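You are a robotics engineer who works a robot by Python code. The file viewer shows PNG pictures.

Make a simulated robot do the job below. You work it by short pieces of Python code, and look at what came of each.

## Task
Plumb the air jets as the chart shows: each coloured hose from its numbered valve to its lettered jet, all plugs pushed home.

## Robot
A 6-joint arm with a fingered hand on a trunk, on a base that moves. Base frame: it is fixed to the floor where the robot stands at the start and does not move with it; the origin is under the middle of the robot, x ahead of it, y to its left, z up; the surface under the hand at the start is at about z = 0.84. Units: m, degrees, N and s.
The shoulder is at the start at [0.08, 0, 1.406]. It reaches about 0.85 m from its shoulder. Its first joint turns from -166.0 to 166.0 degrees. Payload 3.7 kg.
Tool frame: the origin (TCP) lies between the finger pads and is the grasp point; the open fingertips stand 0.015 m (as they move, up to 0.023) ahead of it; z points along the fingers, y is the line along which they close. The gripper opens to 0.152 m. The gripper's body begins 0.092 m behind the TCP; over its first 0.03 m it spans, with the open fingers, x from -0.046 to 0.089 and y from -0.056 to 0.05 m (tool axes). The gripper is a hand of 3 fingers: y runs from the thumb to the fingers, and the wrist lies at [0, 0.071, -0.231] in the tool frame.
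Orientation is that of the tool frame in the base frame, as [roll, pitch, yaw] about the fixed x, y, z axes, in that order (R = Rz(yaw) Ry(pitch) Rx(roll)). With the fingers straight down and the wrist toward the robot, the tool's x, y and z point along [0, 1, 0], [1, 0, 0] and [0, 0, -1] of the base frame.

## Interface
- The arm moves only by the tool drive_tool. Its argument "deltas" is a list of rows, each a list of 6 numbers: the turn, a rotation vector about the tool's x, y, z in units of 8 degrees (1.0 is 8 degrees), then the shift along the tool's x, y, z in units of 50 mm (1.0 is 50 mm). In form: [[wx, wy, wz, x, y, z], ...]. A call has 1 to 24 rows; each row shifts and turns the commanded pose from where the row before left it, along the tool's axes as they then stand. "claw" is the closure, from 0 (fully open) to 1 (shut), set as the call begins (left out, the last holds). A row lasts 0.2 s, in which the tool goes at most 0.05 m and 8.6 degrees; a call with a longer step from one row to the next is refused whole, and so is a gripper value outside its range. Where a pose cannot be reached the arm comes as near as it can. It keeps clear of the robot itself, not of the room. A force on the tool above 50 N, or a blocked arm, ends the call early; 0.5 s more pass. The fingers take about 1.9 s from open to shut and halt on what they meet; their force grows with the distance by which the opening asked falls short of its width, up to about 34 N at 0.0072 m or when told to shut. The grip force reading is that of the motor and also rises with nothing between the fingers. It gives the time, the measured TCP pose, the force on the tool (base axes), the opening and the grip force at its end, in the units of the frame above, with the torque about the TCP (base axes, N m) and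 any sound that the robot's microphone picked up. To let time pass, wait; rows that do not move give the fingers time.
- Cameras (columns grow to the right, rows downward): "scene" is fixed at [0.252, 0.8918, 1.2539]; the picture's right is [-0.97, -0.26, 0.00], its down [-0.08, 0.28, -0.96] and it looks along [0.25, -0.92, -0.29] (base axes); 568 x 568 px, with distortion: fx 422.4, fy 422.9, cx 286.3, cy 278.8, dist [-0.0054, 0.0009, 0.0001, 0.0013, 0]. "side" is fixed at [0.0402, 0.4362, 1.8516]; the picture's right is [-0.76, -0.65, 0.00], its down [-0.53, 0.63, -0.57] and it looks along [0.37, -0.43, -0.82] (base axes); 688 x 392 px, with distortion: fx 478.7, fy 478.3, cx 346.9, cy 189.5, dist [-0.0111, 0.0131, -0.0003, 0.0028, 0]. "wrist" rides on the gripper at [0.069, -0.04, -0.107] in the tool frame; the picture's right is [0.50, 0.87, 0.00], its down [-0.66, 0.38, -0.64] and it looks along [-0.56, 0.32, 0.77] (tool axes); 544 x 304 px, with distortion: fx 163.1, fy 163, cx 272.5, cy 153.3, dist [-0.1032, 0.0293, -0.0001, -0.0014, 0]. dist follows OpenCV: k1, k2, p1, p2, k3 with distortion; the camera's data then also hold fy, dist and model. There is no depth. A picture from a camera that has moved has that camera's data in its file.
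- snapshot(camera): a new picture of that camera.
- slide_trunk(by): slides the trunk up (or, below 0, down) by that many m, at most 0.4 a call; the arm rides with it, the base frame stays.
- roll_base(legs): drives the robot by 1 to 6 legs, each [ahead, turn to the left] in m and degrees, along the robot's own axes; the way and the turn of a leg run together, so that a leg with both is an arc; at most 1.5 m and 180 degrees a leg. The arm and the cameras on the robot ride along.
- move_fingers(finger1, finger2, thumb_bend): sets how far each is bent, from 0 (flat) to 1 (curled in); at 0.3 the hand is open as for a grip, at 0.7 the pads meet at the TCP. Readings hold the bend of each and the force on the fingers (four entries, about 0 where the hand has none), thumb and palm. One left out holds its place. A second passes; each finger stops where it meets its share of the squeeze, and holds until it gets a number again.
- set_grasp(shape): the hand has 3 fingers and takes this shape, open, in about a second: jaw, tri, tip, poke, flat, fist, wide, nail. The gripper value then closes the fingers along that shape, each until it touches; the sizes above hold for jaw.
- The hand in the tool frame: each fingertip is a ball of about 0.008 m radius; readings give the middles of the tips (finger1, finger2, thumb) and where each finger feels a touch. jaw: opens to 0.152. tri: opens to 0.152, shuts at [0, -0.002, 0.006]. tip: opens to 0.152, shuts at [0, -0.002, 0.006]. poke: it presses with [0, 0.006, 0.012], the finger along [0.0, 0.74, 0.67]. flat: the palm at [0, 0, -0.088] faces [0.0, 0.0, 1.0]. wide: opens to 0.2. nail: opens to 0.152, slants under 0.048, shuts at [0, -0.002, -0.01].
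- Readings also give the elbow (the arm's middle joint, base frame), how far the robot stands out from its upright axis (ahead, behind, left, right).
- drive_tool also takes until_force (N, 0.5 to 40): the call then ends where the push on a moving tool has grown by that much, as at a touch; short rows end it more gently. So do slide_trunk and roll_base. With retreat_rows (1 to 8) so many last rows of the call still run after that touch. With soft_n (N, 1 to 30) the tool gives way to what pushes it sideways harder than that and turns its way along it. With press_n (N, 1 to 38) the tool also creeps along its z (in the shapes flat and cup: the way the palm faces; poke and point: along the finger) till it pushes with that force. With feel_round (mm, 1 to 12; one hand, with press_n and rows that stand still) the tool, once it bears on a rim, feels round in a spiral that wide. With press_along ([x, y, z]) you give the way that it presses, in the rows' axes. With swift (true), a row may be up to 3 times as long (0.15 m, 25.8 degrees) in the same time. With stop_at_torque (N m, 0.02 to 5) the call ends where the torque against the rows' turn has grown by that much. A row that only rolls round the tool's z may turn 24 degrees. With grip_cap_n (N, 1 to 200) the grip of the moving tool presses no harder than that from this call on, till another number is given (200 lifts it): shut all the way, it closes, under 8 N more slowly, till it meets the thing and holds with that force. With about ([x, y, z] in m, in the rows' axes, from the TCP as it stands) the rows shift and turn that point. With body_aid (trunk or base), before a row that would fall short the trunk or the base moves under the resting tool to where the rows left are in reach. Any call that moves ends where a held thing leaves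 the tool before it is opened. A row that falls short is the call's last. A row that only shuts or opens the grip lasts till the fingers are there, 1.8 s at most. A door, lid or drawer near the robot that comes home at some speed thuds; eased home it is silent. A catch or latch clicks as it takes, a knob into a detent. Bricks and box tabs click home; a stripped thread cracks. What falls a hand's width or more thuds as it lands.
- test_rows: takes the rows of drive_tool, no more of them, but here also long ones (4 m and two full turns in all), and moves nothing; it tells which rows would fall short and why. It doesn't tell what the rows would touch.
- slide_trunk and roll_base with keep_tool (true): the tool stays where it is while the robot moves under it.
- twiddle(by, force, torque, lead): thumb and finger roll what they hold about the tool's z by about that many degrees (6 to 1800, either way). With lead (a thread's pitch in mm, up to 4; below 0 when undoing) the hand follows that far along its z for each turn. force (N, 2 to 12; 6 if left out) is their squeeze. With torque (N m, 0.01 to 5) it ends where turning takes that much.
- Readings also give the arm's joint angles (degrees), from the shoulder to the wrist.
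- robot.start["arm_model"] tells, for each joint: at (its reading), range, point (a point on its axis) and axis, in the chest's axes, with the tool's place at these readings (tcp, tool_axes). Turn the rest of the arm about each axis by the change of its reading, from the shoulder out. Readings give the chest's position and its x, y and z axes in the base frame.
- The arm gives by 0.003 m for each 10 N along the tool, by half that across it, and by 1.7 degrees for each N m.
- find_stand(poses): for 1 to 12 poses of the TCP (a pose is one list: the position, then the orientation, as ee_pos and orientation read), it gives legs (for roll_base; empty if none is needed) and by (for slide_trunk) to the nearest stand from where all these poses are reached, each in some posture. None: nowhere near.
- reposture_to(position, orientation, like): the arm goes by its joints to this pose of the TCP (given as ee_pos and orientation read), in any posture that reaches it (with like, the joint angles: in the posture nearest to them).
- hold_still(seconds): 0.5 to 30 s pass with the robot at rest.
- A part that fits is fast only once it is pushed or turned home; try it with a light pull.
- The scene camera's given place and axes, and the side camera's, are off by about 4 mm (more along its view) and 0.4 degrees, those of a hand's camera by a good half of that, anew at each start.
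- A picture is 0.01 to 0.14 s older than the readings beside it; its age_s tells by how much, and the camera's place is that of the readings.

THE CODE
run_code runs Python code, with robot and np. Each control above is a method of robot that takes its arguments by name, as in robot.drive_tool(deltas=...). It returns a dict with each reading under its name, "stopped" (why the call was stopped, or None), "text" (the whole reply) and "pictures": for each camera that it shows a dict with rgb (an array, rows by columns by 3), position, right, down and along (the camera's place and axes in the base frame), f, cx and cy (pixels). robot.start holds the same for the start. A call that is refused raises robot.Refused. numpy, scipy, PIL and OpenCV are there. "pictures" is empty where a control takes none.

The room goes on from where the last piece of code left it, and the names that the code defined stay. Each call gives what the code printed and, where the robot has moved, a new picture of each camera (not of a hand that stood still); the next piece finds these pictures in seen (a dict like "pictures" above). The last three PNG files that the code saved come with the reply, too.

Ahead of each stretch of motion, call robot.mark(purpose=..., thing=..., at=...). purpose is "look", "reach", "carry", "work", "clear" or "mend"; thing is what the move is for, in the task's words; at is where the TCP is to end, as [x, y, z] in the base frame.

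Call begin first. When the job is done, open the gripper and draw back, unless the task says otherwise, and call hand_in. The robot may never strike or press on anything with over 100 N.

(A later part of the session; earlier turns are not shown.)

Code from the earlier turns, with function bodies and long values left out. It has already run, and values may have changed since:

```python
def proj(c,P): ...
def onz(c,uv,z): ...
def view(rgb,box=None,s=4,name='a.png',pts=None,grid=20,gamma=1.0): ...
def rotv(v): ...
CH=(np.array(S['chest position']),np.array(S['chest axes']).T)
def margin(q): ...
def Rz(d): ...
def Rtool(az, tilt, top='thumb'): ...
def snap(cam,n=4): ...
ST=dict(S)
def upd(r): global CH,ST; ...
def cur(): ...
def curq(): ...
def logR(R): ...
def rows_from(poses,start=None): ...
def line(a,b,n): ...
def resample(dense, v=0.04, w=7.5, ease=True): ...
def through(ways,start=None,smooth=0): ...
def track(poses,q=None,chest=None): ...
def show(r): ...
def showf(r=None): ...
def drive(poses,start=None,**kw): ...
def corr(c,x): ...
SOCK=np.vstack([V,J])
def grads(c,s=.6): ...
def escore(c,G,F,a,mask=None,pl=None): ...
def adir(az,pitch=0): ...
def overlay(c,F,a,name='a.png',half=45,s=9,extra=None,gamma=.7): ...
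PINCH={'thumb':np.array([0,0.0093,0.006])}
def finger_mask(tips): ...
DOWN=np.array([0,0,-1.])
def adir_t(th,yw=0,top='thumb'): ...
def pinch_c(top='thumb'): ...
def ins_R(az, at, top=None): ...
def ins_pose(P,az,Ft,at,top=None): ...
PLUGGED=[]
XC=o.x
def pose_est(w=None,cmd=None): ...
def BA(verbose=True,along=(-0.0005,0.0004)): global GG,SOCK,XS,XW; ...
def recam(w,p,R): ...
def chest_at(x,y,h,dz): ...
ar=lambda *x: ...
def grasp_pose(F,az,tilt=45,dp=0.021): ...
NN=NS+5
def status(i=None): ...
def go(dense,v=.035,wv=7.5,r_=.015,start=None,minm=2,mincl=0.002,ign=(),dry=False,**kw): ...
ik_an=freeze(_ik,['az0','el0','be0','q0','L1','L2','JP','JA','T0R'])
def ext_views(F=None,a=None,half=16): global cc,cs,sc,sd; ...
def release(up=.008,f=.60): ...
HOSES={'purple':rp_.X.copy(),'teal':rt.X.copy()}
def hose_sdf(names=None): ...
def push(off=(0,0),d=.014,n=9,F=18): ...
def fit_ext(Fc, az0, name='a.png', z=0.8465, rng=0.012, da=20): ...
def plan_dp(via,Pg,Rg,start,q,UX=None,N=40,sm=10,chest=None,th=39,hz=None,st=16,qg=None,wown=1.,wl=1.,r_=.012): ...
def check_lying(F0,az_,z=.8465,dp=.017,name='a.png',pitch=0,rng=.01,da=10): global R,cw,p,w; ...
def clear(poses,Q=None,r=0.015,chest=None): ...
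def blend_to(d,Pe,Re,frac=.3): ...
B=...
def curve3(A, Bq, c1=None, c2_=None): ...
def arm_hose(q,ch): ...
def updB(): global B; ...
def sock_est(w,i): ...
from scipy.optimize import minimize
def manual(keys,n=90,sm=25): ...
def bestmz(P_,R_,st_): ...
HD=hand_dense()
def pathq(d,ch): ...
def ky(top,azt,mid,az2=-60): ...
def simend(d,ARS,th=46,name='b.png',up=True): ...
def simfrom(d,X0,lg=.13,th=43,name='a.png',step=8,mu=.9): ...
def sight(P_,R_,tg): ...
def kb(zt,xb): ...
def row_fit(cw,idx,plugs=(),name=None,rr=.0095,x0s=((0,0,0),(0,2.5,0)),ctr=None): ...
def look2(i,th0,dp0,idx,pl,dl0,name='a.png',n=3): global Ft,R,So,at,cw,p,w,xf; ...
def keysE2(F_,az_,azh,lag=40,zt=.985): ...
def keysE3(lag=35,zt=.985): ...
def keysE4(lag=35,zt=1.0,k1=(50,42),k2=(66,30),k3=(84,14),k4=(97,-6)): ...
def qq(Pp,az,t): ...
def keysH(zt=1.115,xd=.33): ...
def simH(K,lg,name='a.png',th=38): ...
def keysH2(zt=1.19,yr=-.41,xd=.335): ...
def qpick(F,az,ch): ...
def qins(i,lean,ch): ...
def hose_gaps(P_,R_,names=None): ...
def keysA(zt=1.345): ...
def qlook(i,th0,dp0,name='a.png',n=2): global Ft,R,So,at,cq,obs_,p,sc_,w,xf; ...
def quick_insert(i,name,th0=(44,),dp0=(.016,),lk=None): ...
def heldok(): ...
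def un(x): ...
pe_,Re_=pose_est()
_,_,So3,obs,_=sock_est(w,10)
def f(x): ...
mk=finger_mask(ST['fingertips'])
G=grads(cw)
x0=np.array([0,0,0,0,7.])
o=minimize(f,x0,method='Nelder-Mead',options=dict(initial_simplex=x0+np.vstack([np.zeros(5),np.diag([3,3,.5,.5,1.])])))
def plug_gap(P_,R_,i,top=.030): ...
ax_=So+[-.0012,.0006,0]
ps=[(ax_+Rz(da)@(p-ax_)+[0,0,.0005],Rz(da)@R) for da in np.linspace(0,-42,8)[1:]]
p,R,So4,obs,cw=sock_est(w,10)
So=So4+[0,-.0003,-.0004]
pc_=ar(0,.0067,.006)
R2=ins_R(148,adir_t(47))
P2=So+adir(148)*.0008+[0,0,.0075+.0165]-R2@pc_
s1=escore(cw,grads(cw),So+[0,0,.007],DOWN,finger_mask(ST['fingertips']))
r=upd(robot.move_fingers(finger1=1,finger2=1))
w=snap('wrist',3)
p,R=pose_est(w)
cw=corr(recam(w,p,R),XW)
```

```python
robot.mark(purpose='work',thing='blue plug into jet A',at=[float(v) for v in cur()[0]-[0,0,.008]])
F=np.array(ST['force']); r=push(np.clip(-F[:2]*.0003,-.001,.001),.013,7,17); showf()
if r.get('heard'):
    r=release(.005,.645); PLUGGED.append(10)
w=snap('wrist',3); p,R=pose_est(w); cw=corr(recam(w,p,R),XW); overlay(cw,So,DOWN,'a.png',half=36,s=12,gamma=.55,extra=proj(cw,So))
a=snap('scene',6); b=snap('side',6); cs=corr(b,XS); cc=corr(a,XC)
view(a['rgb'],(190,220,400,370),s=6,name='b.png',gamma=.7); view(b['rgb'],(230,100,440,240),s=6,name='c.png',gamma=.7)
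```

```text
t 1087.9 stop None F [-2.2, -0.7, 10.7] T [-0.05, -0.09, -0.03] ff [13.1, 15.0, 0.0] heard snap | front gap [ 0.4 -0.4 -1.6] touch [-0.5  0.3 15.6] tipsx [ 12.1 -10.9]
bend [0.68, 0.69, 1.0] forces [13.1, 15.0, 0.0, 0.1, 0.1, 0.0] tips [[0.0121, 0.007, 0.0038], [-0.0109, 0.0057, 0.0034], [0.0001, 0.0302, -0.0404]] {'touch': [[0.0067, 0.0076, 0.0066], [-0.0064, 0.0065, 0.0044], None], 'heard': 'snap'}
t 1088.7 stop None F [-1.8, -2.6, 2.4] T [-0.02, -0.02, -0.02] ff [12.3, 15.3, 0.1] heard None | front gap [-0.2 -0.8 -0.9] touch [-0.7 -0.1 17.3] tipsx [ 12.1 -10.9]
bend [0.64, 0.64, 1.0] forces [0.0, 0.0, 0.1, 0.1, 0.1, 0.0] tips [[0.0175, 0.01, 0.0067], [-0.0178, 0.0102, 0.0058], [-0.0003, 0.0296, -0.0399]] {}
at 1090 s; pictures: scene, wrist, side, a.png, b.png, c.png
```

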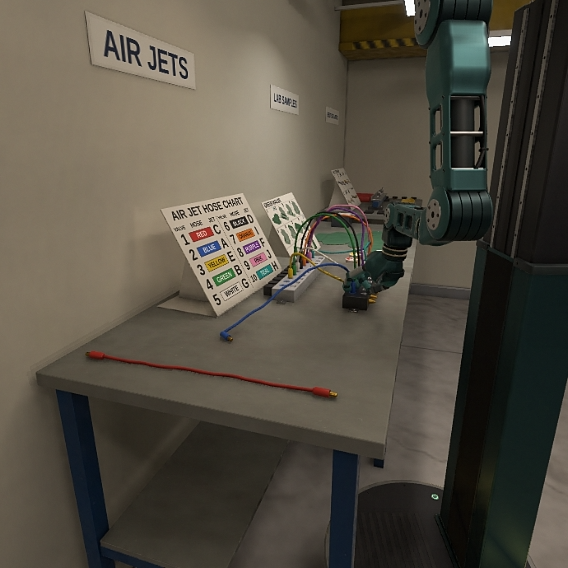

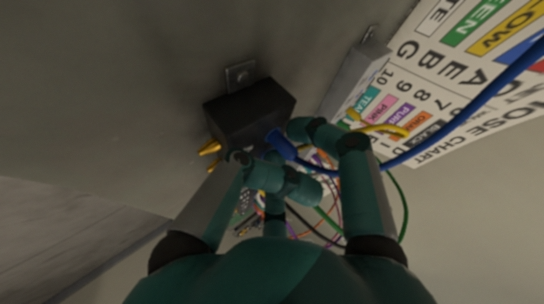

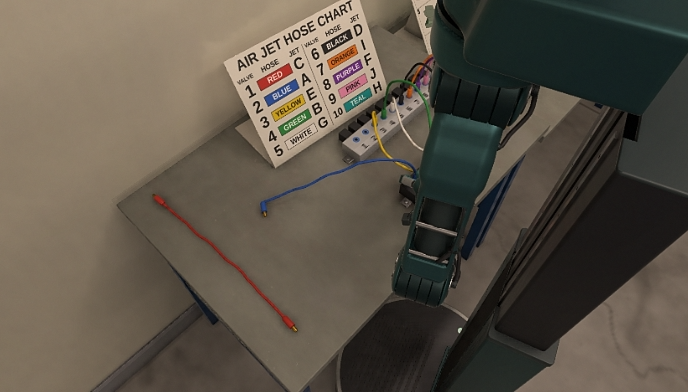

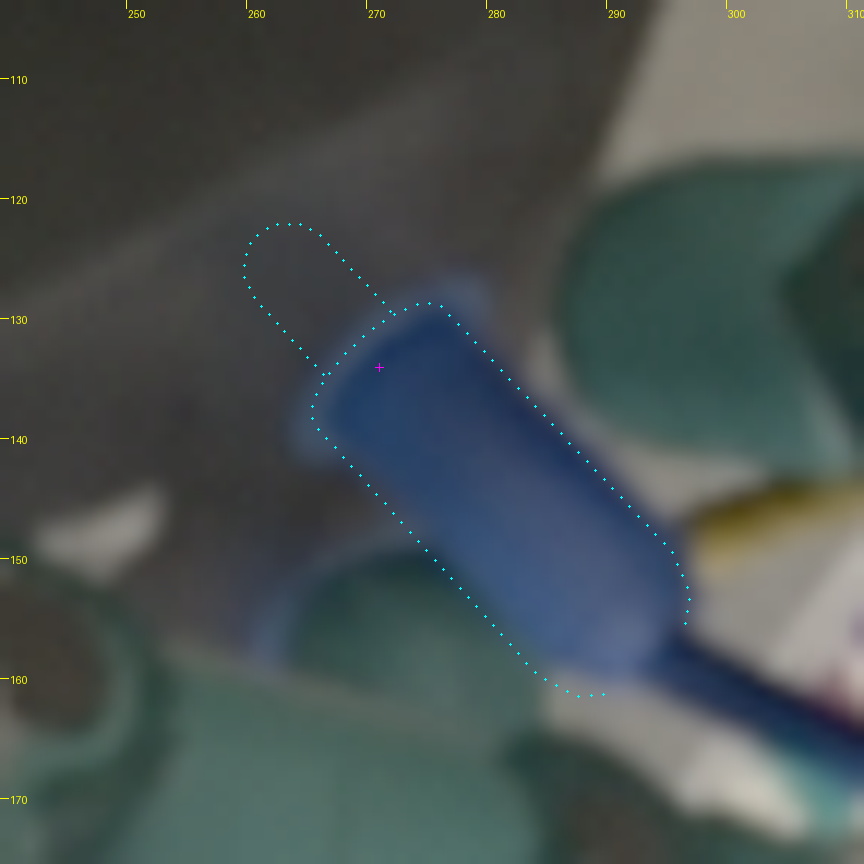

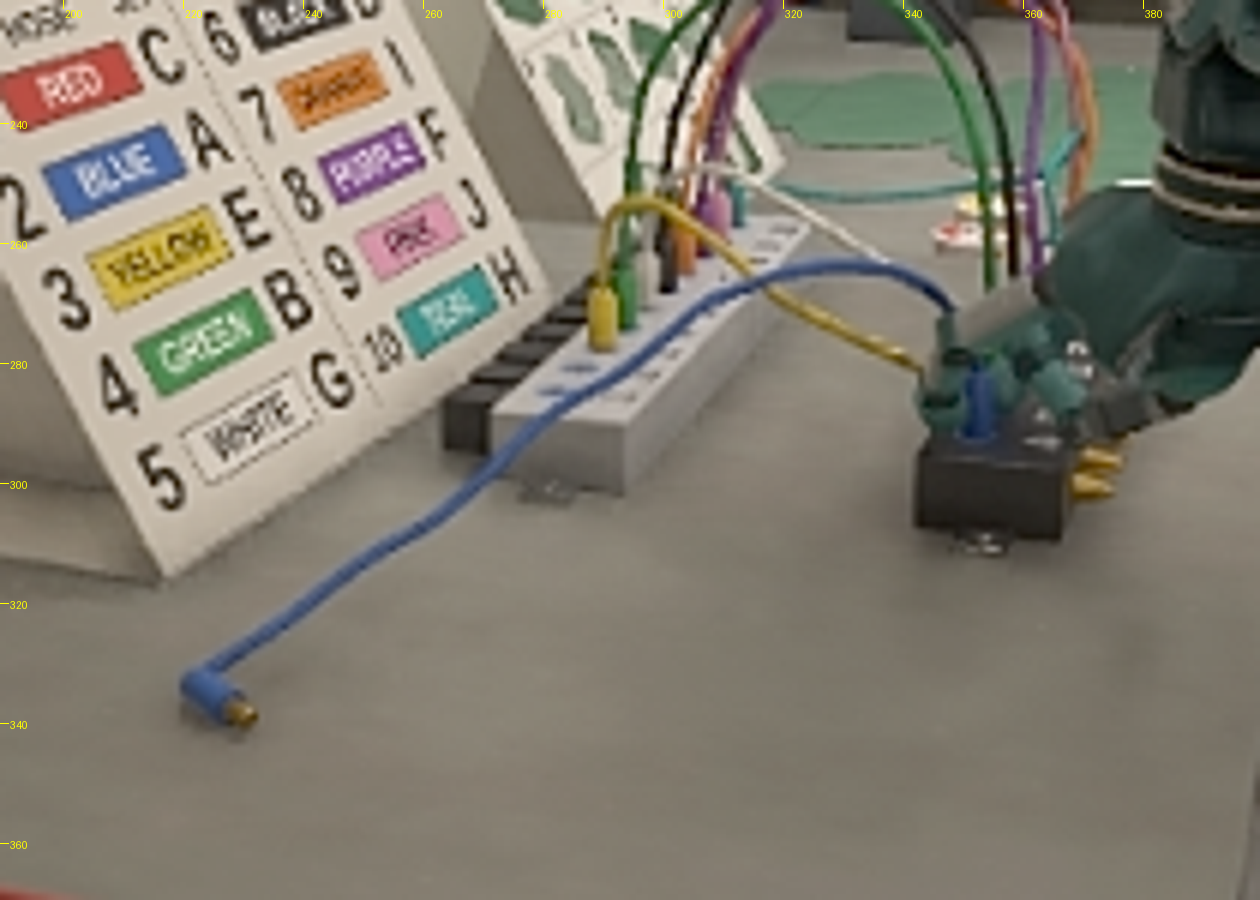

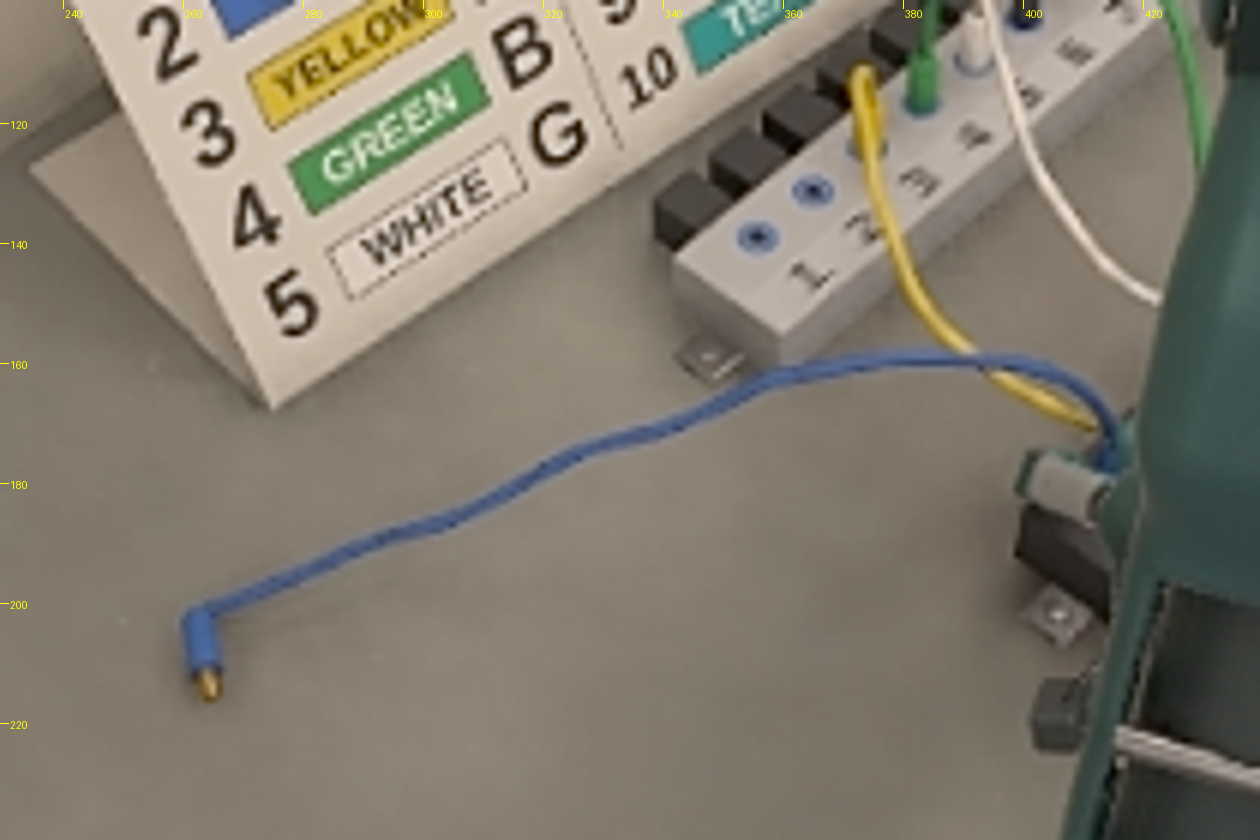

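```python
Ftb,aztb=fit_ext(onz(cs,(263.7,211),.8465),150,rng=.008,da=15)
Hb=Ftb-adir(aztb)*.030; print('hinge',np.round(Hb,4),'hose az',np.degrees(np.arctan2(*(Hb-SOCK[10])[1::-1])),np.linalg.norm((Hb-SOCK[10])[:2]))
A_=[(230+x/6,100+y/6) for x,y in [(1108,420),(1060,378),(1000,360),(900,357),(780,378),(670,425),(570,460),(450,520),(330,562),(230,603)]]
B_=[(190+x/6,220+y/6) for x,y in [(970,350),(945,298),(900,273),(840,264),(770,278),(700,308),(620,375),(540,425),(450,507),(350,572),(280,628),(210,672)]]
Yb=curve3(A_,B_); print(np.round(Yb,3))
P_=np.vstack([SOCK[10]-[0,0,.015],SOCK[10]+[0,0,.03],Yb,Hb,Ftb+adir(aztb)*.015]); c2=np.r_[0,np.cumsum(np.linalg.norm(np.diff(P_,axis=0),axis=1))]; HOSES['blue']=np.stack([np.interp(np.linspace(0,c2[-1],NN),c2,P_[:,j]) for j in range(3)],1); hzf=hose_sdf()
for az_,t_ in ((10,40),(10,30),(25,35),(60,47),(70,47),(80,47),(90,47),(100,47),(110,47),(150,47)):
    P_,R_=grasp_pose(Hb+adir(az_)*.03,az_,t_,.016); print(az_,t_,[(np.round(q).astype(int).tolist(),round(margin(q))) for q in ik_an(P_,R_,None)],{k:v[0] for k,v in clear([(P_,R_)],None,.012).items()})
```

```text
[0.6004 0.0837 0.8465] 143.5 0.76
hinge [0.6245 0.0658 0.8465] hose az 46.67326466050122 0.3797564016083026
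[[ 0.368 -0.209  0.918]
 [ 0.386 -0.195  0.944]
 [ 0.405 -0.18   0.954]
 [ 0.434 -0.153  0.958]
 [ 0.467 -0.12   0.95 ]
 [ 0.496 -0.088  0.927]
 [ 0.522 -0.057  0.913]
 [ 0.552 -0.016  0.887]
 [ 0.587  0.021  0.864]
 [ 0.613  0.055  0.848]]
10 40 [([10, -3, 69, -20, 15, -161], 11), ([10, -3, 69, 159, -15, 19], 5)] {'table': -0.001}
10 30 [([9, -1, 75, -132, 6, -50], 32), ([9, -1, 75, 48, -6, 130], 42)] {'table': -0.0012}
25 35 [([19, 0, 69, -84, 28, -105], 27), ([19, 0, 69, 96, -28, 75], 66)] {'table': -0.0011}
60 47 [] {'table': -0.0009, 'chart': 0.0494}
70 47 [] {'table': -0.0009, 'chart': 0.0492}
80 47 [] {'table': -0.0009, 'valve': 0.0568, 'chart': 0.0489}
90 47 [] {'table': -0.0009, 'valve': 0.0584, 'chart': 0.0431}
100 47 [] {'table': -0.0009, 'chart': 0.0161}
110 47 [] {'table': -0.0009, 'chart': -0.0123}
150 47 [] {'table': -0.0009, 'wall': 0.0596, 'chart': -0.0023}
at 1090 s; pictures: a.png
```

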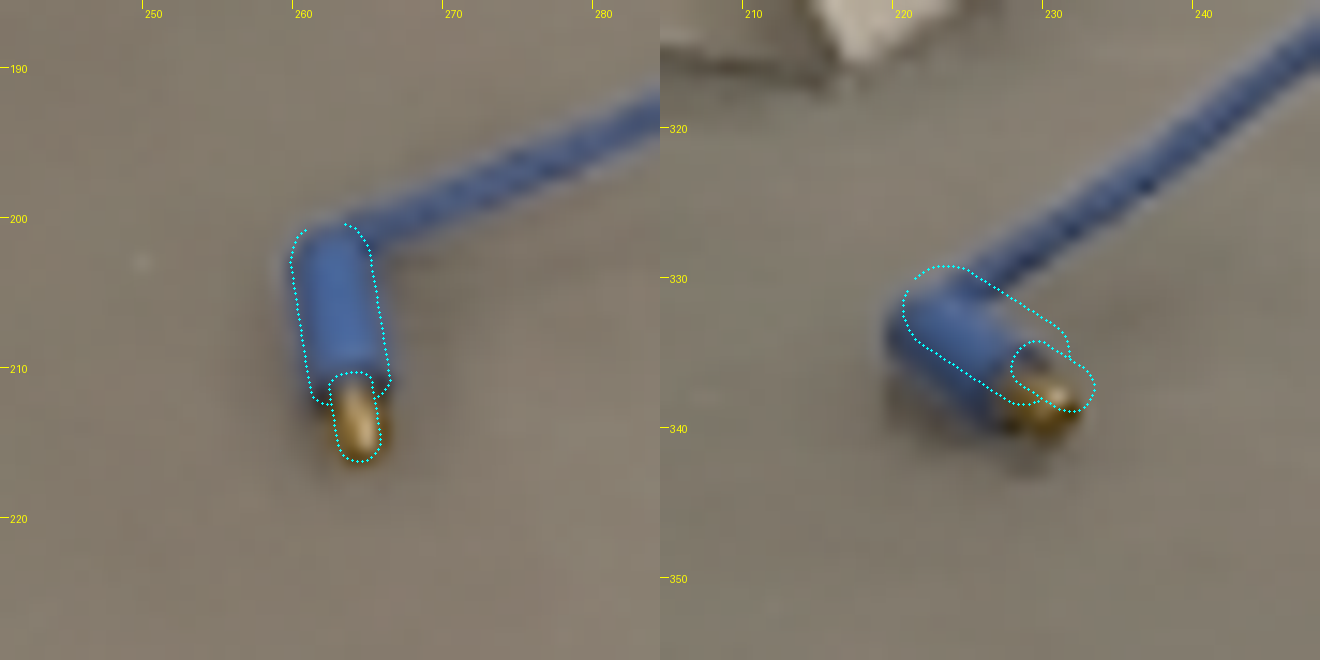

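```python
updB(); Hb=Hb+[.002,.005,0]
DZ=np.arange(-.2,.07,.02)
for az_ in (50,60,70,80,90,100): print(az_,bestmz(*grasp_pose(Hb+adir(47)*.01+adir(az_)*.03,az_,47,.016),B))
Fg_=ar(0,.0067,.0055)+adir_t(43)*.016+adir_t(133)*-.002; ag_=adir_t(43)
Yy=[(230+x/6,100+y/6) for x,y in [(863,70),(870,150),(885,230),(915,300),(965,355),(1030,395),(1090,420)]]
By=[(190+x/6,220+y/6) for x,y in [(602,285),(607,235),(620,207),(645,202),(685,218),(740,265),(790,303),(850,335),(915,365)]]
Y2=curve3(Yy,By); print(np.round(Y2,3))
P_=np.vstack([SOCK[2]-[0,0,.015],SOCK[2]+[0,0,.03],SOCK[2]+[-.002,.003,.052],Y2,ar(.354,-.245,.905),ar(.347,-.29,.903),SOCK[14]+[0,0,.031],SOCK[14]-[0,0,.015]]); c2=np.r_[0,np.cumsum(np.linalg.norm(np.diff(P_,axis=0),axis=1))]; HOSES['yellow']=np.stack([np.interp(np.linspace(0,c2[-1],NN),c2,P_[:,j]) for j in range(3)],1); hzf=hose_sdf()
for lean in (30,45,60,75,95,110,125):
    P_,R_=ins_pose(SOCK[1]+[0,0,.02],lean,Fg_,ag_); P0_=P_-[0,0,.022]
    print(lean,bestmz(P_,R_,B),bestmz(P0_,R_,B),'V3 plug gap',plug_gap(P0_,R_,2),{k:v[0] for k,v in clear([(P0_,R_)],np.full((1,6),np.nan),.012).items()},hose_gaps(P_+[0,0,.012],R_,['yellow','green']),hose_gaps(P0_,R_,['yellow','green']))
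```

```text
base [ 0.119 -0.007 14.382]
50  37[-0.16,+0.06]
60  37[-0.16,+0.04]
70  27[-0.18,+0.02]
80  17[-0.18,-0.02]
90   9[-0.20,-0.06]
100   1[]
[[ 0.545 -0.272  0.948]
 [ 0.508 -0.228  0.962]
 [ 0.48  -0.204  0.954]
 [ 0.455 -0.192  0.941]
 [ 0.43  -0.193  0.926]
 [ 0.403 -0.204  0.91 ]
 [ 0.386 -0.219  0.898]]
30  25[-0.08,+0.04]  25[-0.12,+0.02] V3 plug gap 8.9 {'table': 0.0388, 'valve': 0.0034, 'chart': -0.0119, 'plugs': 0.0074} {} {}
45  28[-0.06,+0.06]  28[-0.08,+0.06] V3 plug gap 14.8 {'table': 0.0388, 'valve': 0.0034, 'chart': -0.0045, 'plugs': 0.0135} {} {}
60  29[-0.04,+0.06]  29[-0.06,+0.06] V3 plug gap 19.9 {'table': 0.0388, 'valve': 0.0034, 'chart': 0.0105, 'plugs': 0.0189} {'yellow': (7, [0.522, -0.245, 0.957], [-34, 20, -22])} {}
75  25[-0.04,+0.06]  30[-0.06,+0.06] V3 plug gap 22.9 {'table': 0.0388, 'valve': 0.0034, 'chart': 0.032, 'plugs': 0.0217} {'yellow': (-3, [0.519, -0.241, 0.958], [-38, 22, -28])} {}
95  22[-0.02,+0.06]  27[-0.04,+0.06] V3 plug gap 23.6 {'table': 0.0388, 'valve': 0.0034, 'plugs': 0.0224} {'yellow': (-10, [0.524, -0.247, 0.956], [-36, 21, -25])} {'yellow': (0, [0.51, -0.231, 0.96], [-38, 22, -65])}
110  21[-0.02,+0.06]  26[-0.04,+0.06] V3 plug gap 20.9 {'table': 0.0388, 'valve': 0.0034, 'plugs': 0.0197} {'yellow': (-5, [0.532, -0.257, 0.953], [-32, 19, -19])} {'yellow': (-11, [0.507, -0.227, 0.96], [-36, 21, -76])}
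125  21[-0.02,+0.06]  25[-0.04,+0.06] V3 plug gap 16.5 {'table': 0.0388, 'valve': 0.0034, 'plugs': 0.0152} {'yellow': (-2, [0.54, -0.266, 0.949], [-28, 16, -12])} {'yellow': (-6, [0.507, -0.227, 0.96], [-35, 20, -84])}
at 1090 s; pictures: none, as the robot has not moved
```

```python
ch0=chest_at(*B,0.0); LV=67
endV2=ins_pose(SOCK[1]+[0,0,.028],LV,Fg_,ag_); pV=endV2[0]+endV2[1]@PINCH['thumb']
def keysV2(pg_,az_):
    return [(pg_,az_,47),(pg_+[0,-.003,.03],az_,47),(pg_+[-.012,-.025,.08],az_,43),(ar(.60,-.03,.975),(az_+LV)/2,22),(ar(.585,-.12,.995),LV-2,-5),(ar(.575,-.2,.985),LV,-28),(pV+[.003,.012,.03],LV,-41),(pV,LV,-43)]
pg_=Hb+adir(47)*.01+adir(62)*.014
dV=blend_to(manual(keysV2(pg_,62),n=60,sm=6),*endV2,.15); m,QV=pathq(dV,ch0); print(m,np.round(QV[::8]),clear(dV,QV,.016,ch0))
for az_,t_ in ((0,40),(10,45),(10,35),(20,45),(20,35),(30,40)):
    P_,R_=grasp_pose(Hb+adir(az_)*.0+[-.02,.02,0],az_,t_,.0); print(az_,t_,[(np.round(q).astype(int).tolist(),round(margin(q))) for q in ik_an(P_,R_,ch0)])
print(np.round(curq()))
```

```text
-6.013979821621561 [[  33.   16.   53.   91.  -80.   70.]
 [  35.   11.   76.   85.  -82.   88.]
 [  38.   12.   91.   75.  -90.  103.]
 [  41.   16.   98.   66. -102.  112.]
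 [  41.   22.  101.   52. -113.  115.]
 [  38.   26.   99.   33. -120.  109.]
 [  36.   27.   93.   13. -119.   97.]
 [  36.   26.   82.   -1. -108.   91.]] {'table': (-0.0024, 0, 0), 'valve': (0.0348, 59, 0), 'chart': (0.0344, 59, 13), 'plugs': (0.0211, 59, 0)}
0 40 [([-6, -11, 92, 94, 20, 89], 35), ([-6, -11, 92, -86, -20, -91], 55)]
10 45 [([3, -13, 89, 10, 9, 170], 2)]
10 35 []
20 45 [([13, -12, 89, -67, 20, -116], 35), ([13, -12, 89, 113, -20, 64], 51)]
20 35 [([11, -10, 95, -122, 19, -61], 36), ([11, -10, 95, 58, -19, 119], 52)]
30 40 [([20, -9, 90, -95, 35, -91], 20), ([20, -9, 90, 85, -35, 89], 57)]
[ 83. -23. 111.   4. -82. -37.]
at 1090 s; pictures: none, as the robot has not moved
```

```python
DZB=.025; ch0=chest_at(*B,DZB)
def keysV2(pg_,az_):
    return [(pg_,az_,47),(pg_+[0,-.003,.03],az_,46),(pg_+[-.012,-.025,.07],az_,36),(ar(.605,-.03,.955),(az_+LV)/2,10),(ar(.59,-.12,.968),LV-2,-20),(ar(.576,-.2,.968),LV,-38),(pV+[.003,.012,.028],LV,-43),(pV,LV,-43)]
for az_ in (40,60):
    pg_=Hb+adir(47)*.01+adir(az_)*.014; dV=blend_to(manual(keysV2(pg_,az_),n=60,sm=6),*endV2,.15); m,QV=pathq(dV,ch0); print(az_,m,np.round(QV[0]),clear(dV,QV,.016,ch0))
def Rpush(az_=48,t_=28,ro=30): return rotv(adir(az_)*np.radians(-ro))@Rtool(az_,t_)
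Rp=Rpush(); T2_=np.array(ST['fingertips'][1]); T1_=np.array(ST['fingertips'][0]); print('f1 above f2',(Rp@(T1_-T2_))[2])
def Cphi(ph,H_,z=.8515): return np.r_[(H_+adir(ph)*.032+adir(ph+90)*.0135)[:2],z]
C0_=Cphi(143.5+18,Hb); Pp0=C0_-Rp@T2_
for P_ in (Pp0,Cphi(35,Hb+adir(47)*.01)-Rp@T2_): print([(np.round(q).astype(int).tolist(),round(margin(q))) for q in ik_an(P_,Rp,ch0)],{k:v for k,v in clear([(P_,Rp)],np.full((1,6),np.nan),.0175).items()},hose_gaps(P_,Rp,['blue']))
p,R=cur(); dzn=CH[0][2]-1.4057; Pt=Pp0+[0,0,.035+dzn-DZB]; qg=min(ik_an(Pt,Rp,None),key=lambda q:np.abs(q-[30,10,70,80,-60,80]).sum()); print(np.round(qg))
p2=p+adir(148)*.028+[0,0,.008]; p3=p+adir(150)*.05+[0,0,.035]
for P_ in (p,p2,p3): print(hose_gaps(P_,R),{k:v for k,v in clear([(P_,R)],None,.0175).items()})
qs=track([(p2,R),(p3,R)])[-1]
dT=plan_dp([ar(.345,-.11,.98),ar(.46,.02,.99)],Pt,Rp,(p3,R),qs,None,N=28,qg=qg,hz=hzf,r_=.018)[0]
dT=through([(p2,R),(p3,R)],smooth=2)+dT[1:]; Q=track(dT)
for i in range(0,len(dT),8): print(i,np.round(dT[i][0],3),np.round(Q[i]),hose_gaps(*dT[i]))
go(dT,dry=True,ign=('plugs','jet'),v=.04,wv=8);
```

```text
40 3.5133000381511295 [ 27.   4.  64. 102. -55.  65.] {'table': (-0.0024, 0, 0), 'valve': (0.0348, 59, 0), 'chart': (0.0344, 59, 13), 'plugs': (0.0211, 59, 0)}
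60 3.5128450688707744 [ 33.  18.  44.  93. -78.  62.] {'table': (-0.0024, 0, 0), 'valve': (0.0348, 59, 0), 'chart': (0.0344, 59, 13), 'plugs': (0.0211, 59, 0)}
f1 above f2 0.017043125318881854
[([19, -10, 92, -110, 41, -112], 14), ([19, -10, 92, 70, -41, 68], 55)] {'table': (0.0009, 0, 5)} {'blue': (5, [0.608, 0.078, 0.846], [-10, 6, 7])}
[([10, 0, 81, -112, 33, -108], 22), ([10, 0, 81, 68, -33, 72], 66)] {'table': (0.0009, 0, 5)} {}
[ 19. -11. 100.  63. -44.  78.]
{'blue': (-3, [0.364, -0.21, 0.887], [-10, 6, 7])} {'table': (0.0405, 0, 0), 'jet': (0.0051, 0, 0), 'plugs': (-0.0043, 0, 4)}
{} {'table': (0.0485, 0, 0), 'jet': (0.0132, 0, 0), 'plugs': (0.0163, 0, 4)}
{} {'jet': (0.0404, 0, 4), 'plugs': (0.0409, 0, 4)}
dp cost 15.0
0 [ 0.355 -0.2    0.888] [ 83. -23. 111.   4. -82. -37.] {'blue': (-3, [0.364, -0.21, 0.887], [-10, 6, 7])}
8 [ 0.321 -0.18   0.909] [ 94. -28. 119.   5. -85. -48.] {}
16 [ 0.317 -0.164  0.932] [ 94. -31. 125.   6. -92. -43.] {}
24 [ 0.326 -0.147  0.947] [ 88. -33. 130.   8. -97. -29.] {}
32 [ 0.335 -0.13   0.962] [  81.  -34.  134.   12. -102.  -14.] {}
40 [ 0.344 -0.113  0.976] [  75.  -34.  137.   16. -106.   -0.] {}
48 [ 0.358 -0.095  0.981] [  68.  -33.  138.   22. -108.   14.] {}
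56 [ 0.375 -0.077  0.983] [  62.  -32.  138.   28. -108.   27.] {}
64 [ 0.391 -0.058  0.984] [  57.  -30.  137.   33. -108.   39.] {}
72 [ 0.407 -0.04   0.985] [  52.  -27.  136.   39. -108.   50.] {}
80 [ 0.423 -0.022  0.987] [  47.  -25.  134.   43. -105.   59.] {}
88 [ 0.439 -0.003  0.988] [  43.  -23.  133.   46. -101.   67.] {}
96 [0.456 0.014 0.989] [ 38. -22. 131.  48. -96.  74.] {}
104 [0.476 0.025 0.985] [ 35. -21. 128.  49. -89.  78.] {}
112 [0.498 0.032 0.977] [ 32. -19. 124.  50. -82.  80.] {}
120 [0.52  0.039 0.97 ] [ 29. -18. 120.  52. -74.  81.] {}
128 [0.543 0.046 0.963] [ 26. -16. 115.  54. -66.  81.] {}
136 [0.565 0.053 0.955] [ 24. -15. 110.  57. -58.  81.] {}
144 [0.587 0.061 0.948] [ 21. -13. 105.  60. -50.  79.] {}
rows 17 margin 7.0 step 13.9 q3min 100 {'table': (0.0448, 0, 0), 'jet': (0.0095, 0, 0), 'plugs': (0.0072, 0, 4), 'column': (0.012, 9, 16)} qend [ 19. -11. 100.  63. -44.  78.]
at 1090 s; pictures: scene, wrist, side
```

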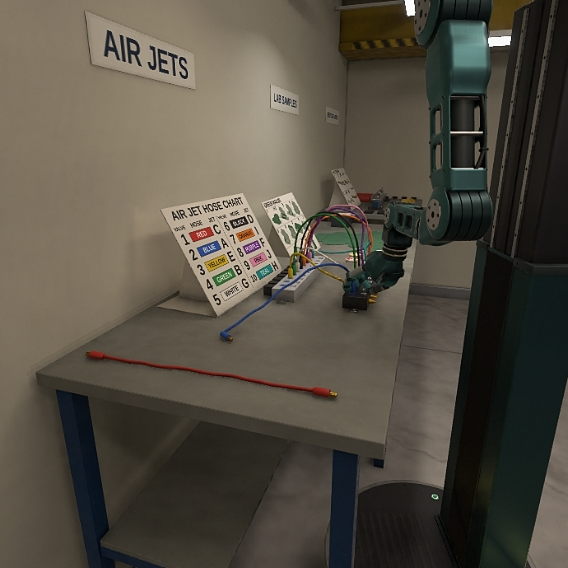

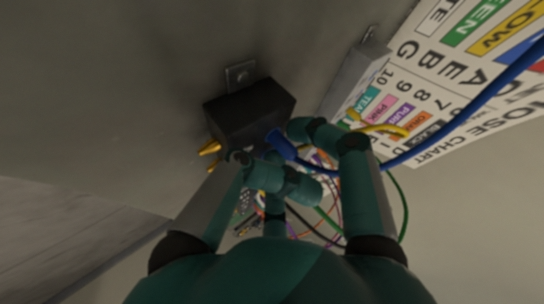

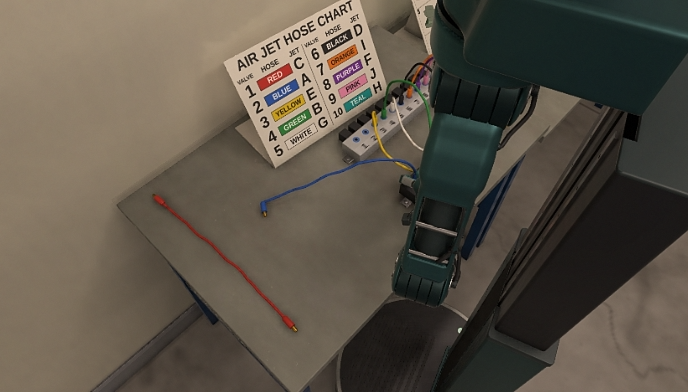

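```python
robot.mark(purpose='reach',thing='blue hose, free plug',at=[float(v) for v in Pp0])
r=go(dT,ign=('plugs','jet'),v=.04,wv=8)
if r is not None and not r['stopped']:
    r=upd(robot.slide_trunk(by=float(DZB-(CH[0][2]-1.4057)))); show(r)
    Ftb,aztb=check_lying(Hb+adir(143.5)*.03,143.5,rng=.012,da=10)
    a=snap('scene',4); b=snap('side',4); cs=corr(b,XS); cc=corr(a,XC); view(a['rgb'],(190,220,400,370),s=6,name='b.png',gamma=.7)
```

```text
rows 17 margin 7.0 step 13.9 q3min 100 {'table': (0.0448, 0, 0), 'jet': (0.0095, 0, 0), 'plugs': (0.0072, 0, 4), 'column': (0.012, 9, 16)} qend [ 19. -11. 100.  63. -44.  78.]
t 1093.9 stop None pos [0.6032, 0.0663, 0.9421] rpy [-152.1, -29.8, -41.8] F [0.3, -0.3, 0.5] w 0.0378 ff 0.2 q [18.2, -10.9, 0.0, 100.7, 62.1, -44.0, 78.9] chest [0.1186, -0.0074, 1.4691]
t 1095.0 stop None pos [0.6029, 0.0668, 0.9051] rpy [-152.3, -30.0, -41.8] F [-0.1, 0.1, -0.2] w 0.0378 ff 0.1 q [18.2, -10.9, 0.0, 100.4, 62.3, -43.9, 78.4] chest [0.1188, -0.0077, 1.4319]
plug [0.6032 0.0911 0.8465] az 142.8 score 0.49 | hand az 62.9; tips behind front 19.8, side 26.2, above axis 49.8 mm
at 1095 s; pictures: scene, wrist, side, a.png, b.png
```

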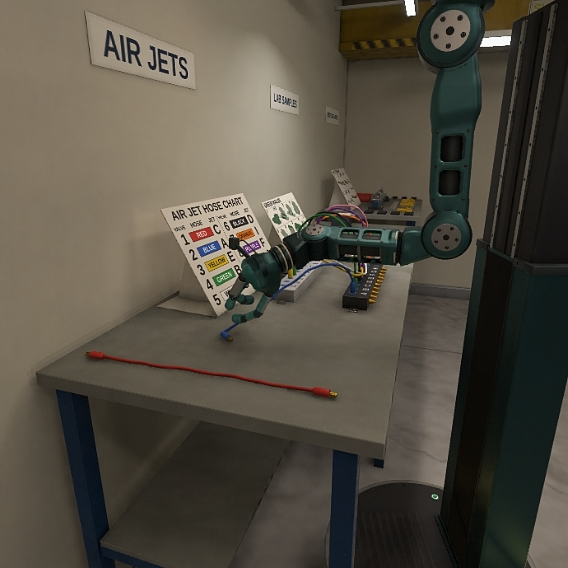

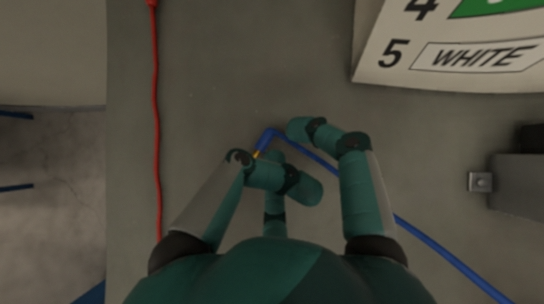

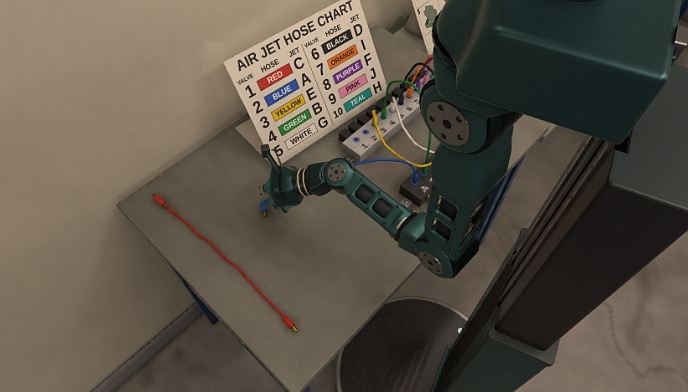

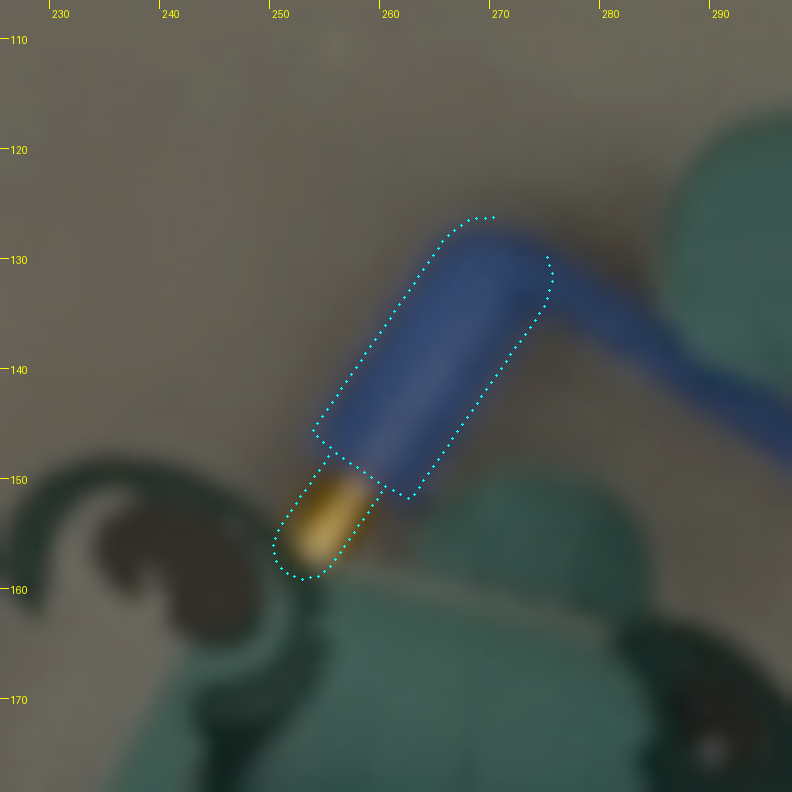

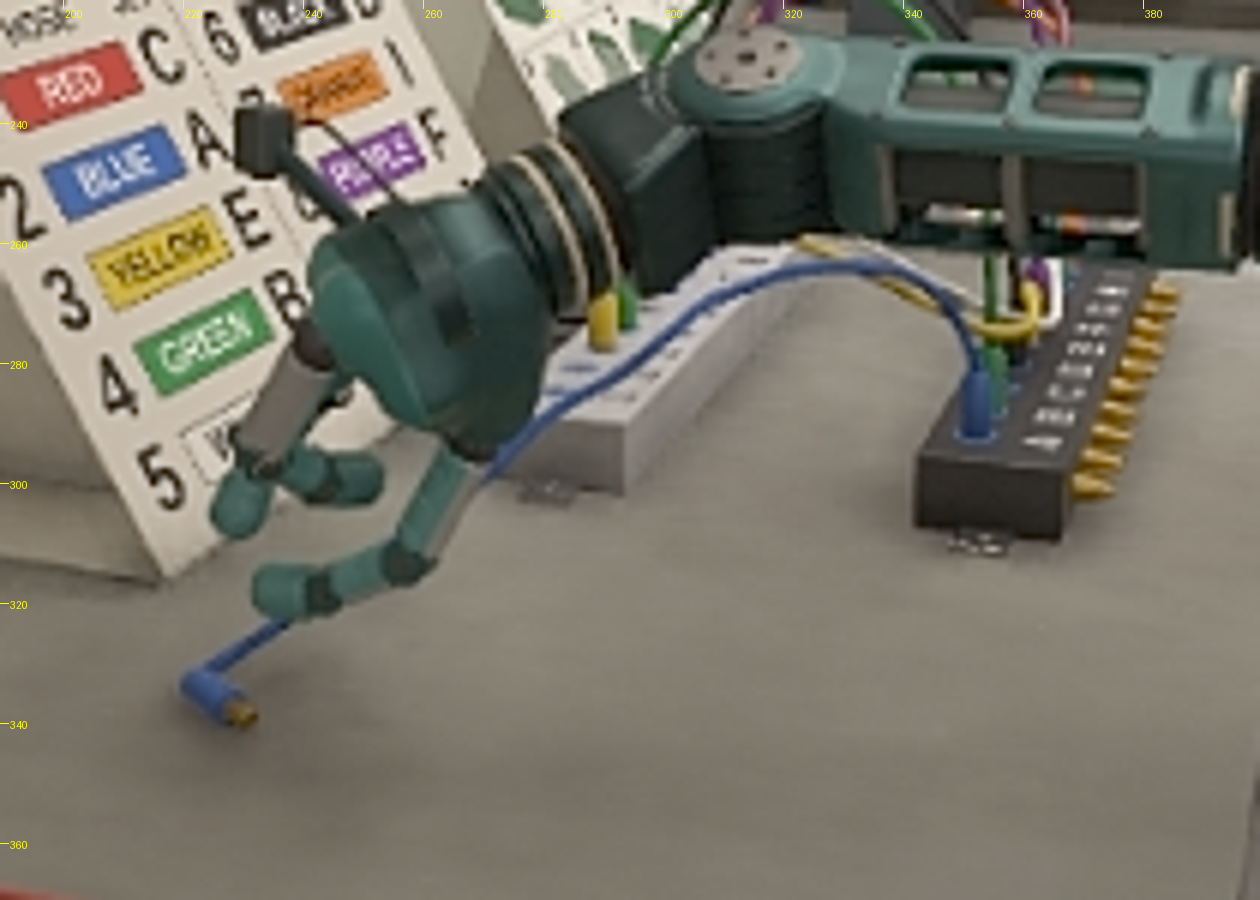

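```python
Hb=Ftb-adir(aztb)*.0295; H2=Hb+adir(47)*.010; T2_=np.array(ST['fingertips'][1]); zf=.8528
Cs=[Cphi(aztb+18,Hb,zf+.012),Cphi(aztb+16,Hb,zf)]+[Cphi(ph,Hb+(H2-Hb)*min(1,(aztb-ph)/35),zf) for ph in (135,115,95,75,55,40)]
ps=[(c__-Rp@T2_,Rp) for c__ in Cs]; ps=[(ps[0][0]+[0,0,.011],Rp)]+ps
Q=track(ps); print(np.round(Q[[0,-1]]),[round(arm_hose(q,None),3) for q in Q],[hose_gaps(*x,['blue']) for x in ps[:3]])
azg=52; Pg,Rg=grasp_pose(H2-adir(47)*.004+adir(azg)*.03,azg,47,.016)
ps2=resample(through([(ps[-1][0]+adir(137)*.003+[0,0,.014],Rp),(Pg+[0,0,.032],Rg)],start=ps[-1],smooth=2),.02,7.5); Q2=track(ps2,Q[-1]); print(len(ps2),np.round(Q2[-1]),clear(ps2,Q2,.0175),[round(arm_hose(q,None),3) for q in Q2])
robot.mark(purpose='mend',thing='swing the free blue plug into line with its hose',at=[float(v) for v in ps[-1][0]])
r=drive(ps,start=(p,R),until_force=4)
w=snap('wrist',3); view(w['rgb'],(200,70,380,200),s=6,name='b.png',gamma=.6); showf()
```

```text
[[ 18. -11.  98.  65. -42.  75.]
 [  9.   0.  82.  68. -32.  73.]] [0.107, 0.1, 0.094, 0.104, 0.109, 0.11, 0.108, 0.104, 0.099] [{}, {}, {'blue': (3, [0.606, 0.08, 0.846], [-10, 6, 7])}]
7 [ 31.   8.  67.  93. -69.  75.] {'table': (0.011, 0, 5)} [0.107, 0.097, 0.08, 0.062, 0.044, 0.025, 0.017]
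t 1100.0 stop None pos [0.6609, 0.108, 0.8706] rpy [-151.8, -30.3, -42.5] F [0.1, -0.2, 0.0] w 0.0374 ff 0.1 q [8.9, 0.0, 0.0, 81.2, 68.5, -31.3, 71.9] chest [0.1192, -0.0076, 1.4319]
bend [0.64, 0.64, 1.0] forces [0.0, 0.1, 0.0, 0.0, 0.0, 0.1] tips [[0.0175, 0.01, 0.0067], [-0.0178, 0.0102, 0.0058], [0.0007, 0.0291, -0.0407]] {}
at 1100 s; pictures: scene, wrist, side, b.png
```

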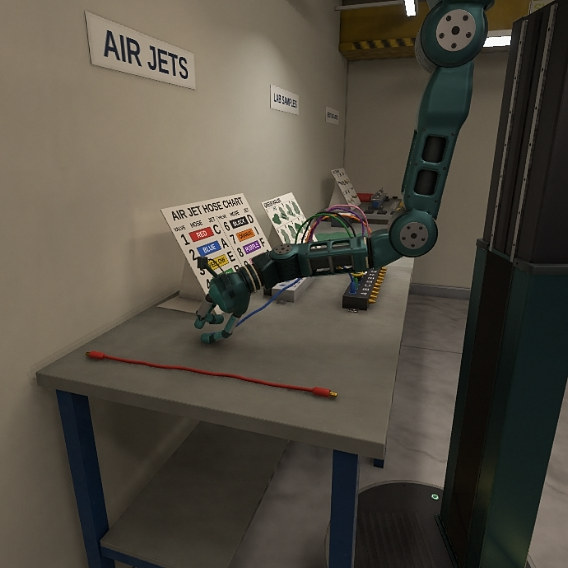

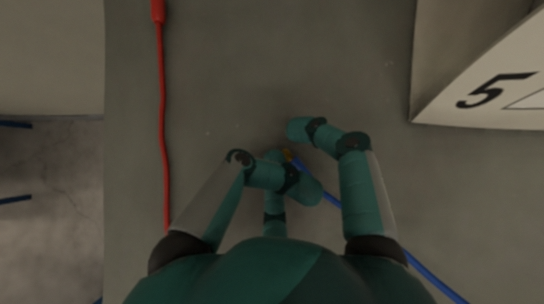

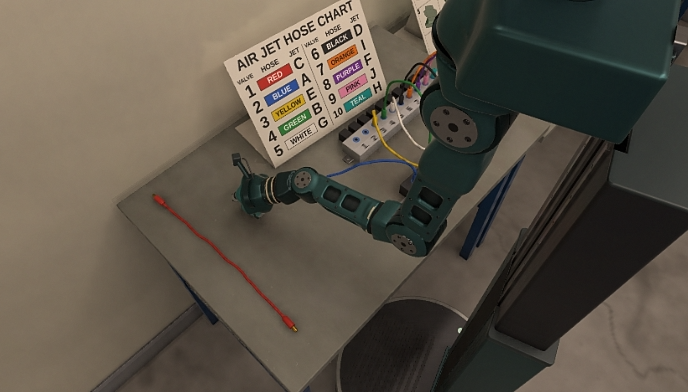

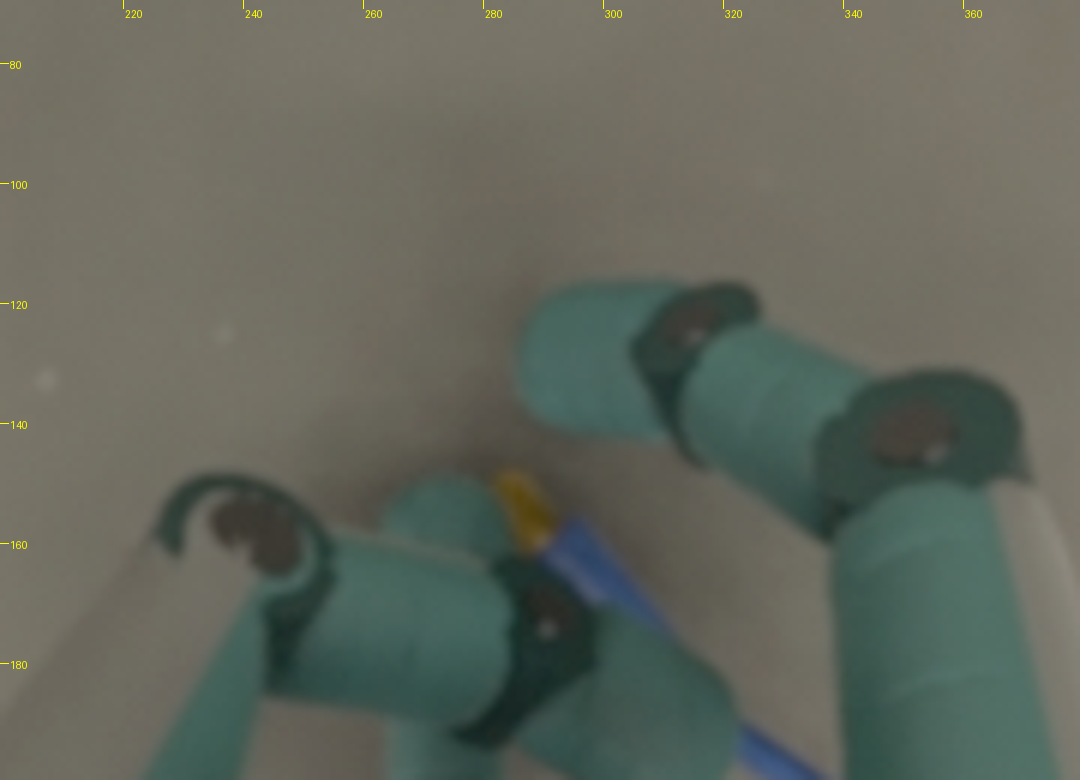

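```python
p,R=pose_est(w); cw=corr(recam(w,p,R),XW); F0_=onz(cw,(292,159),.8465); tp=onz(cw,(283.5,149),.8465); a0=np.degrees(np.arctan2(*(tp-F0_)[1::-1])); print(F0_,a0)
Ftb,aztb=check_lying(F0_,a0,rng=.004,da=10)
Hn=Ftb-adir(aztb)*.0295; Xb_=HOSES['blue'].copy(); u=np.clip(np.linspace(-.15,1.1,NN),0,1)[:,None]; Xb_=Xb_+u*(Hn-Hb); Xb_[-2]=Ftb-adir(aztb)*.007; Xb_[-1]=Ftb+adir(aztb)*.015; Xb_[-3]=Hn; HOSES['blue']=Xb_; hzf=hose_sdf()
for t_ in (47,44,41):
  for da in (0,-8):
    Pg,Rg=grasp_pose(Ftb,aztb+da,t_,.016); q=track([(Pg,Rg)],Q2[-1])[0]; print(t_,da,np.round(q),round(arm_hose(q,None),3),hose_gaps(Pg,Rg,['blue','yellow']),clear([(Pg,Rg)],q[None],.0175))
```

```text
[0.6492 0.0947 0.8465] 37.72301095710095
plug [0.6483 0.0945 0.8465] az 37.1 score 0.36 | hand az 62.6; tips behind front -13.9, side -3.0, above axis 15.0 mm
47 0 [ 27.   1.  67. 104. -52.  65.] 0.014 {'blue': (-1, [0.636, 0.085, 0.846], [-10, 6, 7])} {'table': (-0.0029, 0, 0)}
47 -8 [ 22.  -3.  72. 112. -40.  60.] 0.043 {'blue': (-3, [0.636, 0.085, 0.846], [10, 6, 7])} {'table': (-0.0029, 0, 0)}
44 0 [ 26.   1.  70.  99. -49.  70.] 0.021 {'blue': (-1, [0.636, 0.085, 0.846], [10, 6, 7])} {'table': (-0.0029, 0, 0)}
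44 -8 [ 21.  -3.  75. 105. -37.  67.] 0.048 {'blue': (-3, [0.636, 0.085, 0.846], [10, 6, 7])} {'table': (-0.0029, 0, 0)}
41 0 [ 25.   1.  73.  93. -47.  76.] 0.03 {'blue': (-1, [0.636, 0.085, 0.846], [10, 6, 7])} {'table': (-0.0028, 0, 0)}
41 -8 [ 20.  -3.  77.  97. -34.  75.] 0.053 {'blue': (-3, [0.636, 0.085, 0.846], [10, 6, 7])} {'table': (-0.0028, 0, 0)}
at 1100 s; pictures: a.png
```

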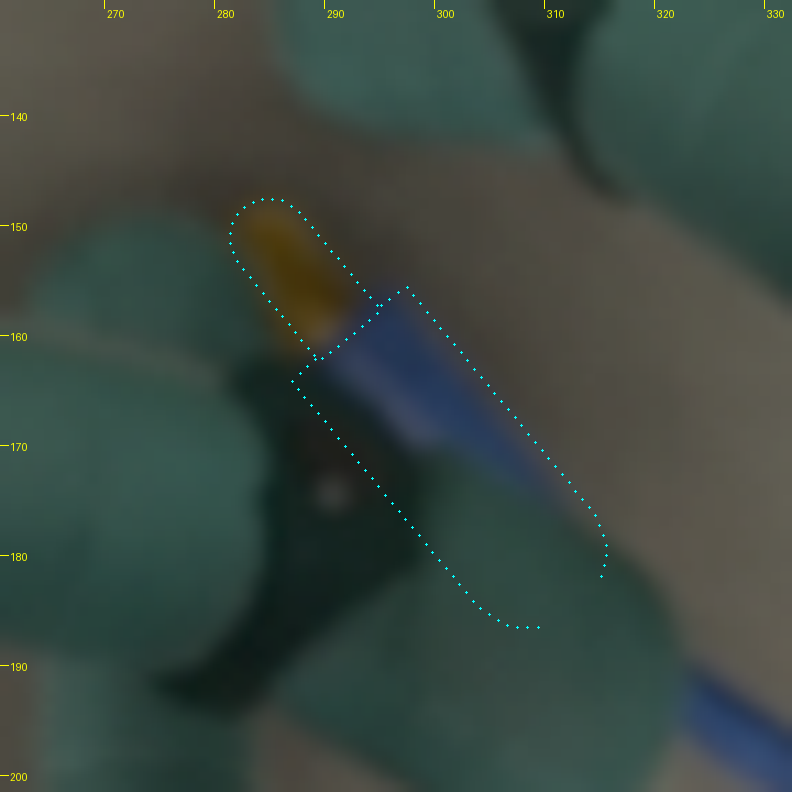

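```python
Pg,Rg=grasp_pose(Ftb,aztb,47,.016)
robot.mark(purpose='reach',thing='blue hose, free plug',at=[float(v) for v in Pg])
d=through([(p+adir(127)*.004+[0,0,.012],R),(Pg+[0,0,.022],Rg)],start=(p,R),smooth=2)
print([round(float((x[0]+x[1]@np.array(t))[2]),3) for x in d[::3] for t in ST['fingertips'][:2]])
r=go(d,.015,7.5,start=(p,R))
Ftb,aztb=check_lying(Ftb,aztb,rng=.008,da=10)
```

```text
[0.87, 0.853, 0.881, 0.865, 0.879, 0.865, 0.876, 0.865, 0.873, 0.866, 0.871, 0.867, 0.868, 0.867]
rows 7 margin 62.1 step 8.0 q3min 74 {'table': (0.0103, 0, 5)} qend [ 27.  -1.  75. 100. -50.  72.]
t 1102.0 stop None pos [0.634, 0.0849, 0.8804] rpy [-133.1, 0.3, -52.7] F [-0.1, -0.3, 0.2] w 0.0375 ff 0.0 q [27.0, -0.6, 0.0, 74.7, 99.3, -50.8, 72.1] chest [0.1189, -0.0075, 1.4319]
plug [0.648  0.0963 0.8465] az 35.7 score 0.53 | hand az 37.0; tips behind front 20.3, side -1.8, above axis 21.6 mm
at 1102 s; pictures: scene, wrist, side, a.png
```

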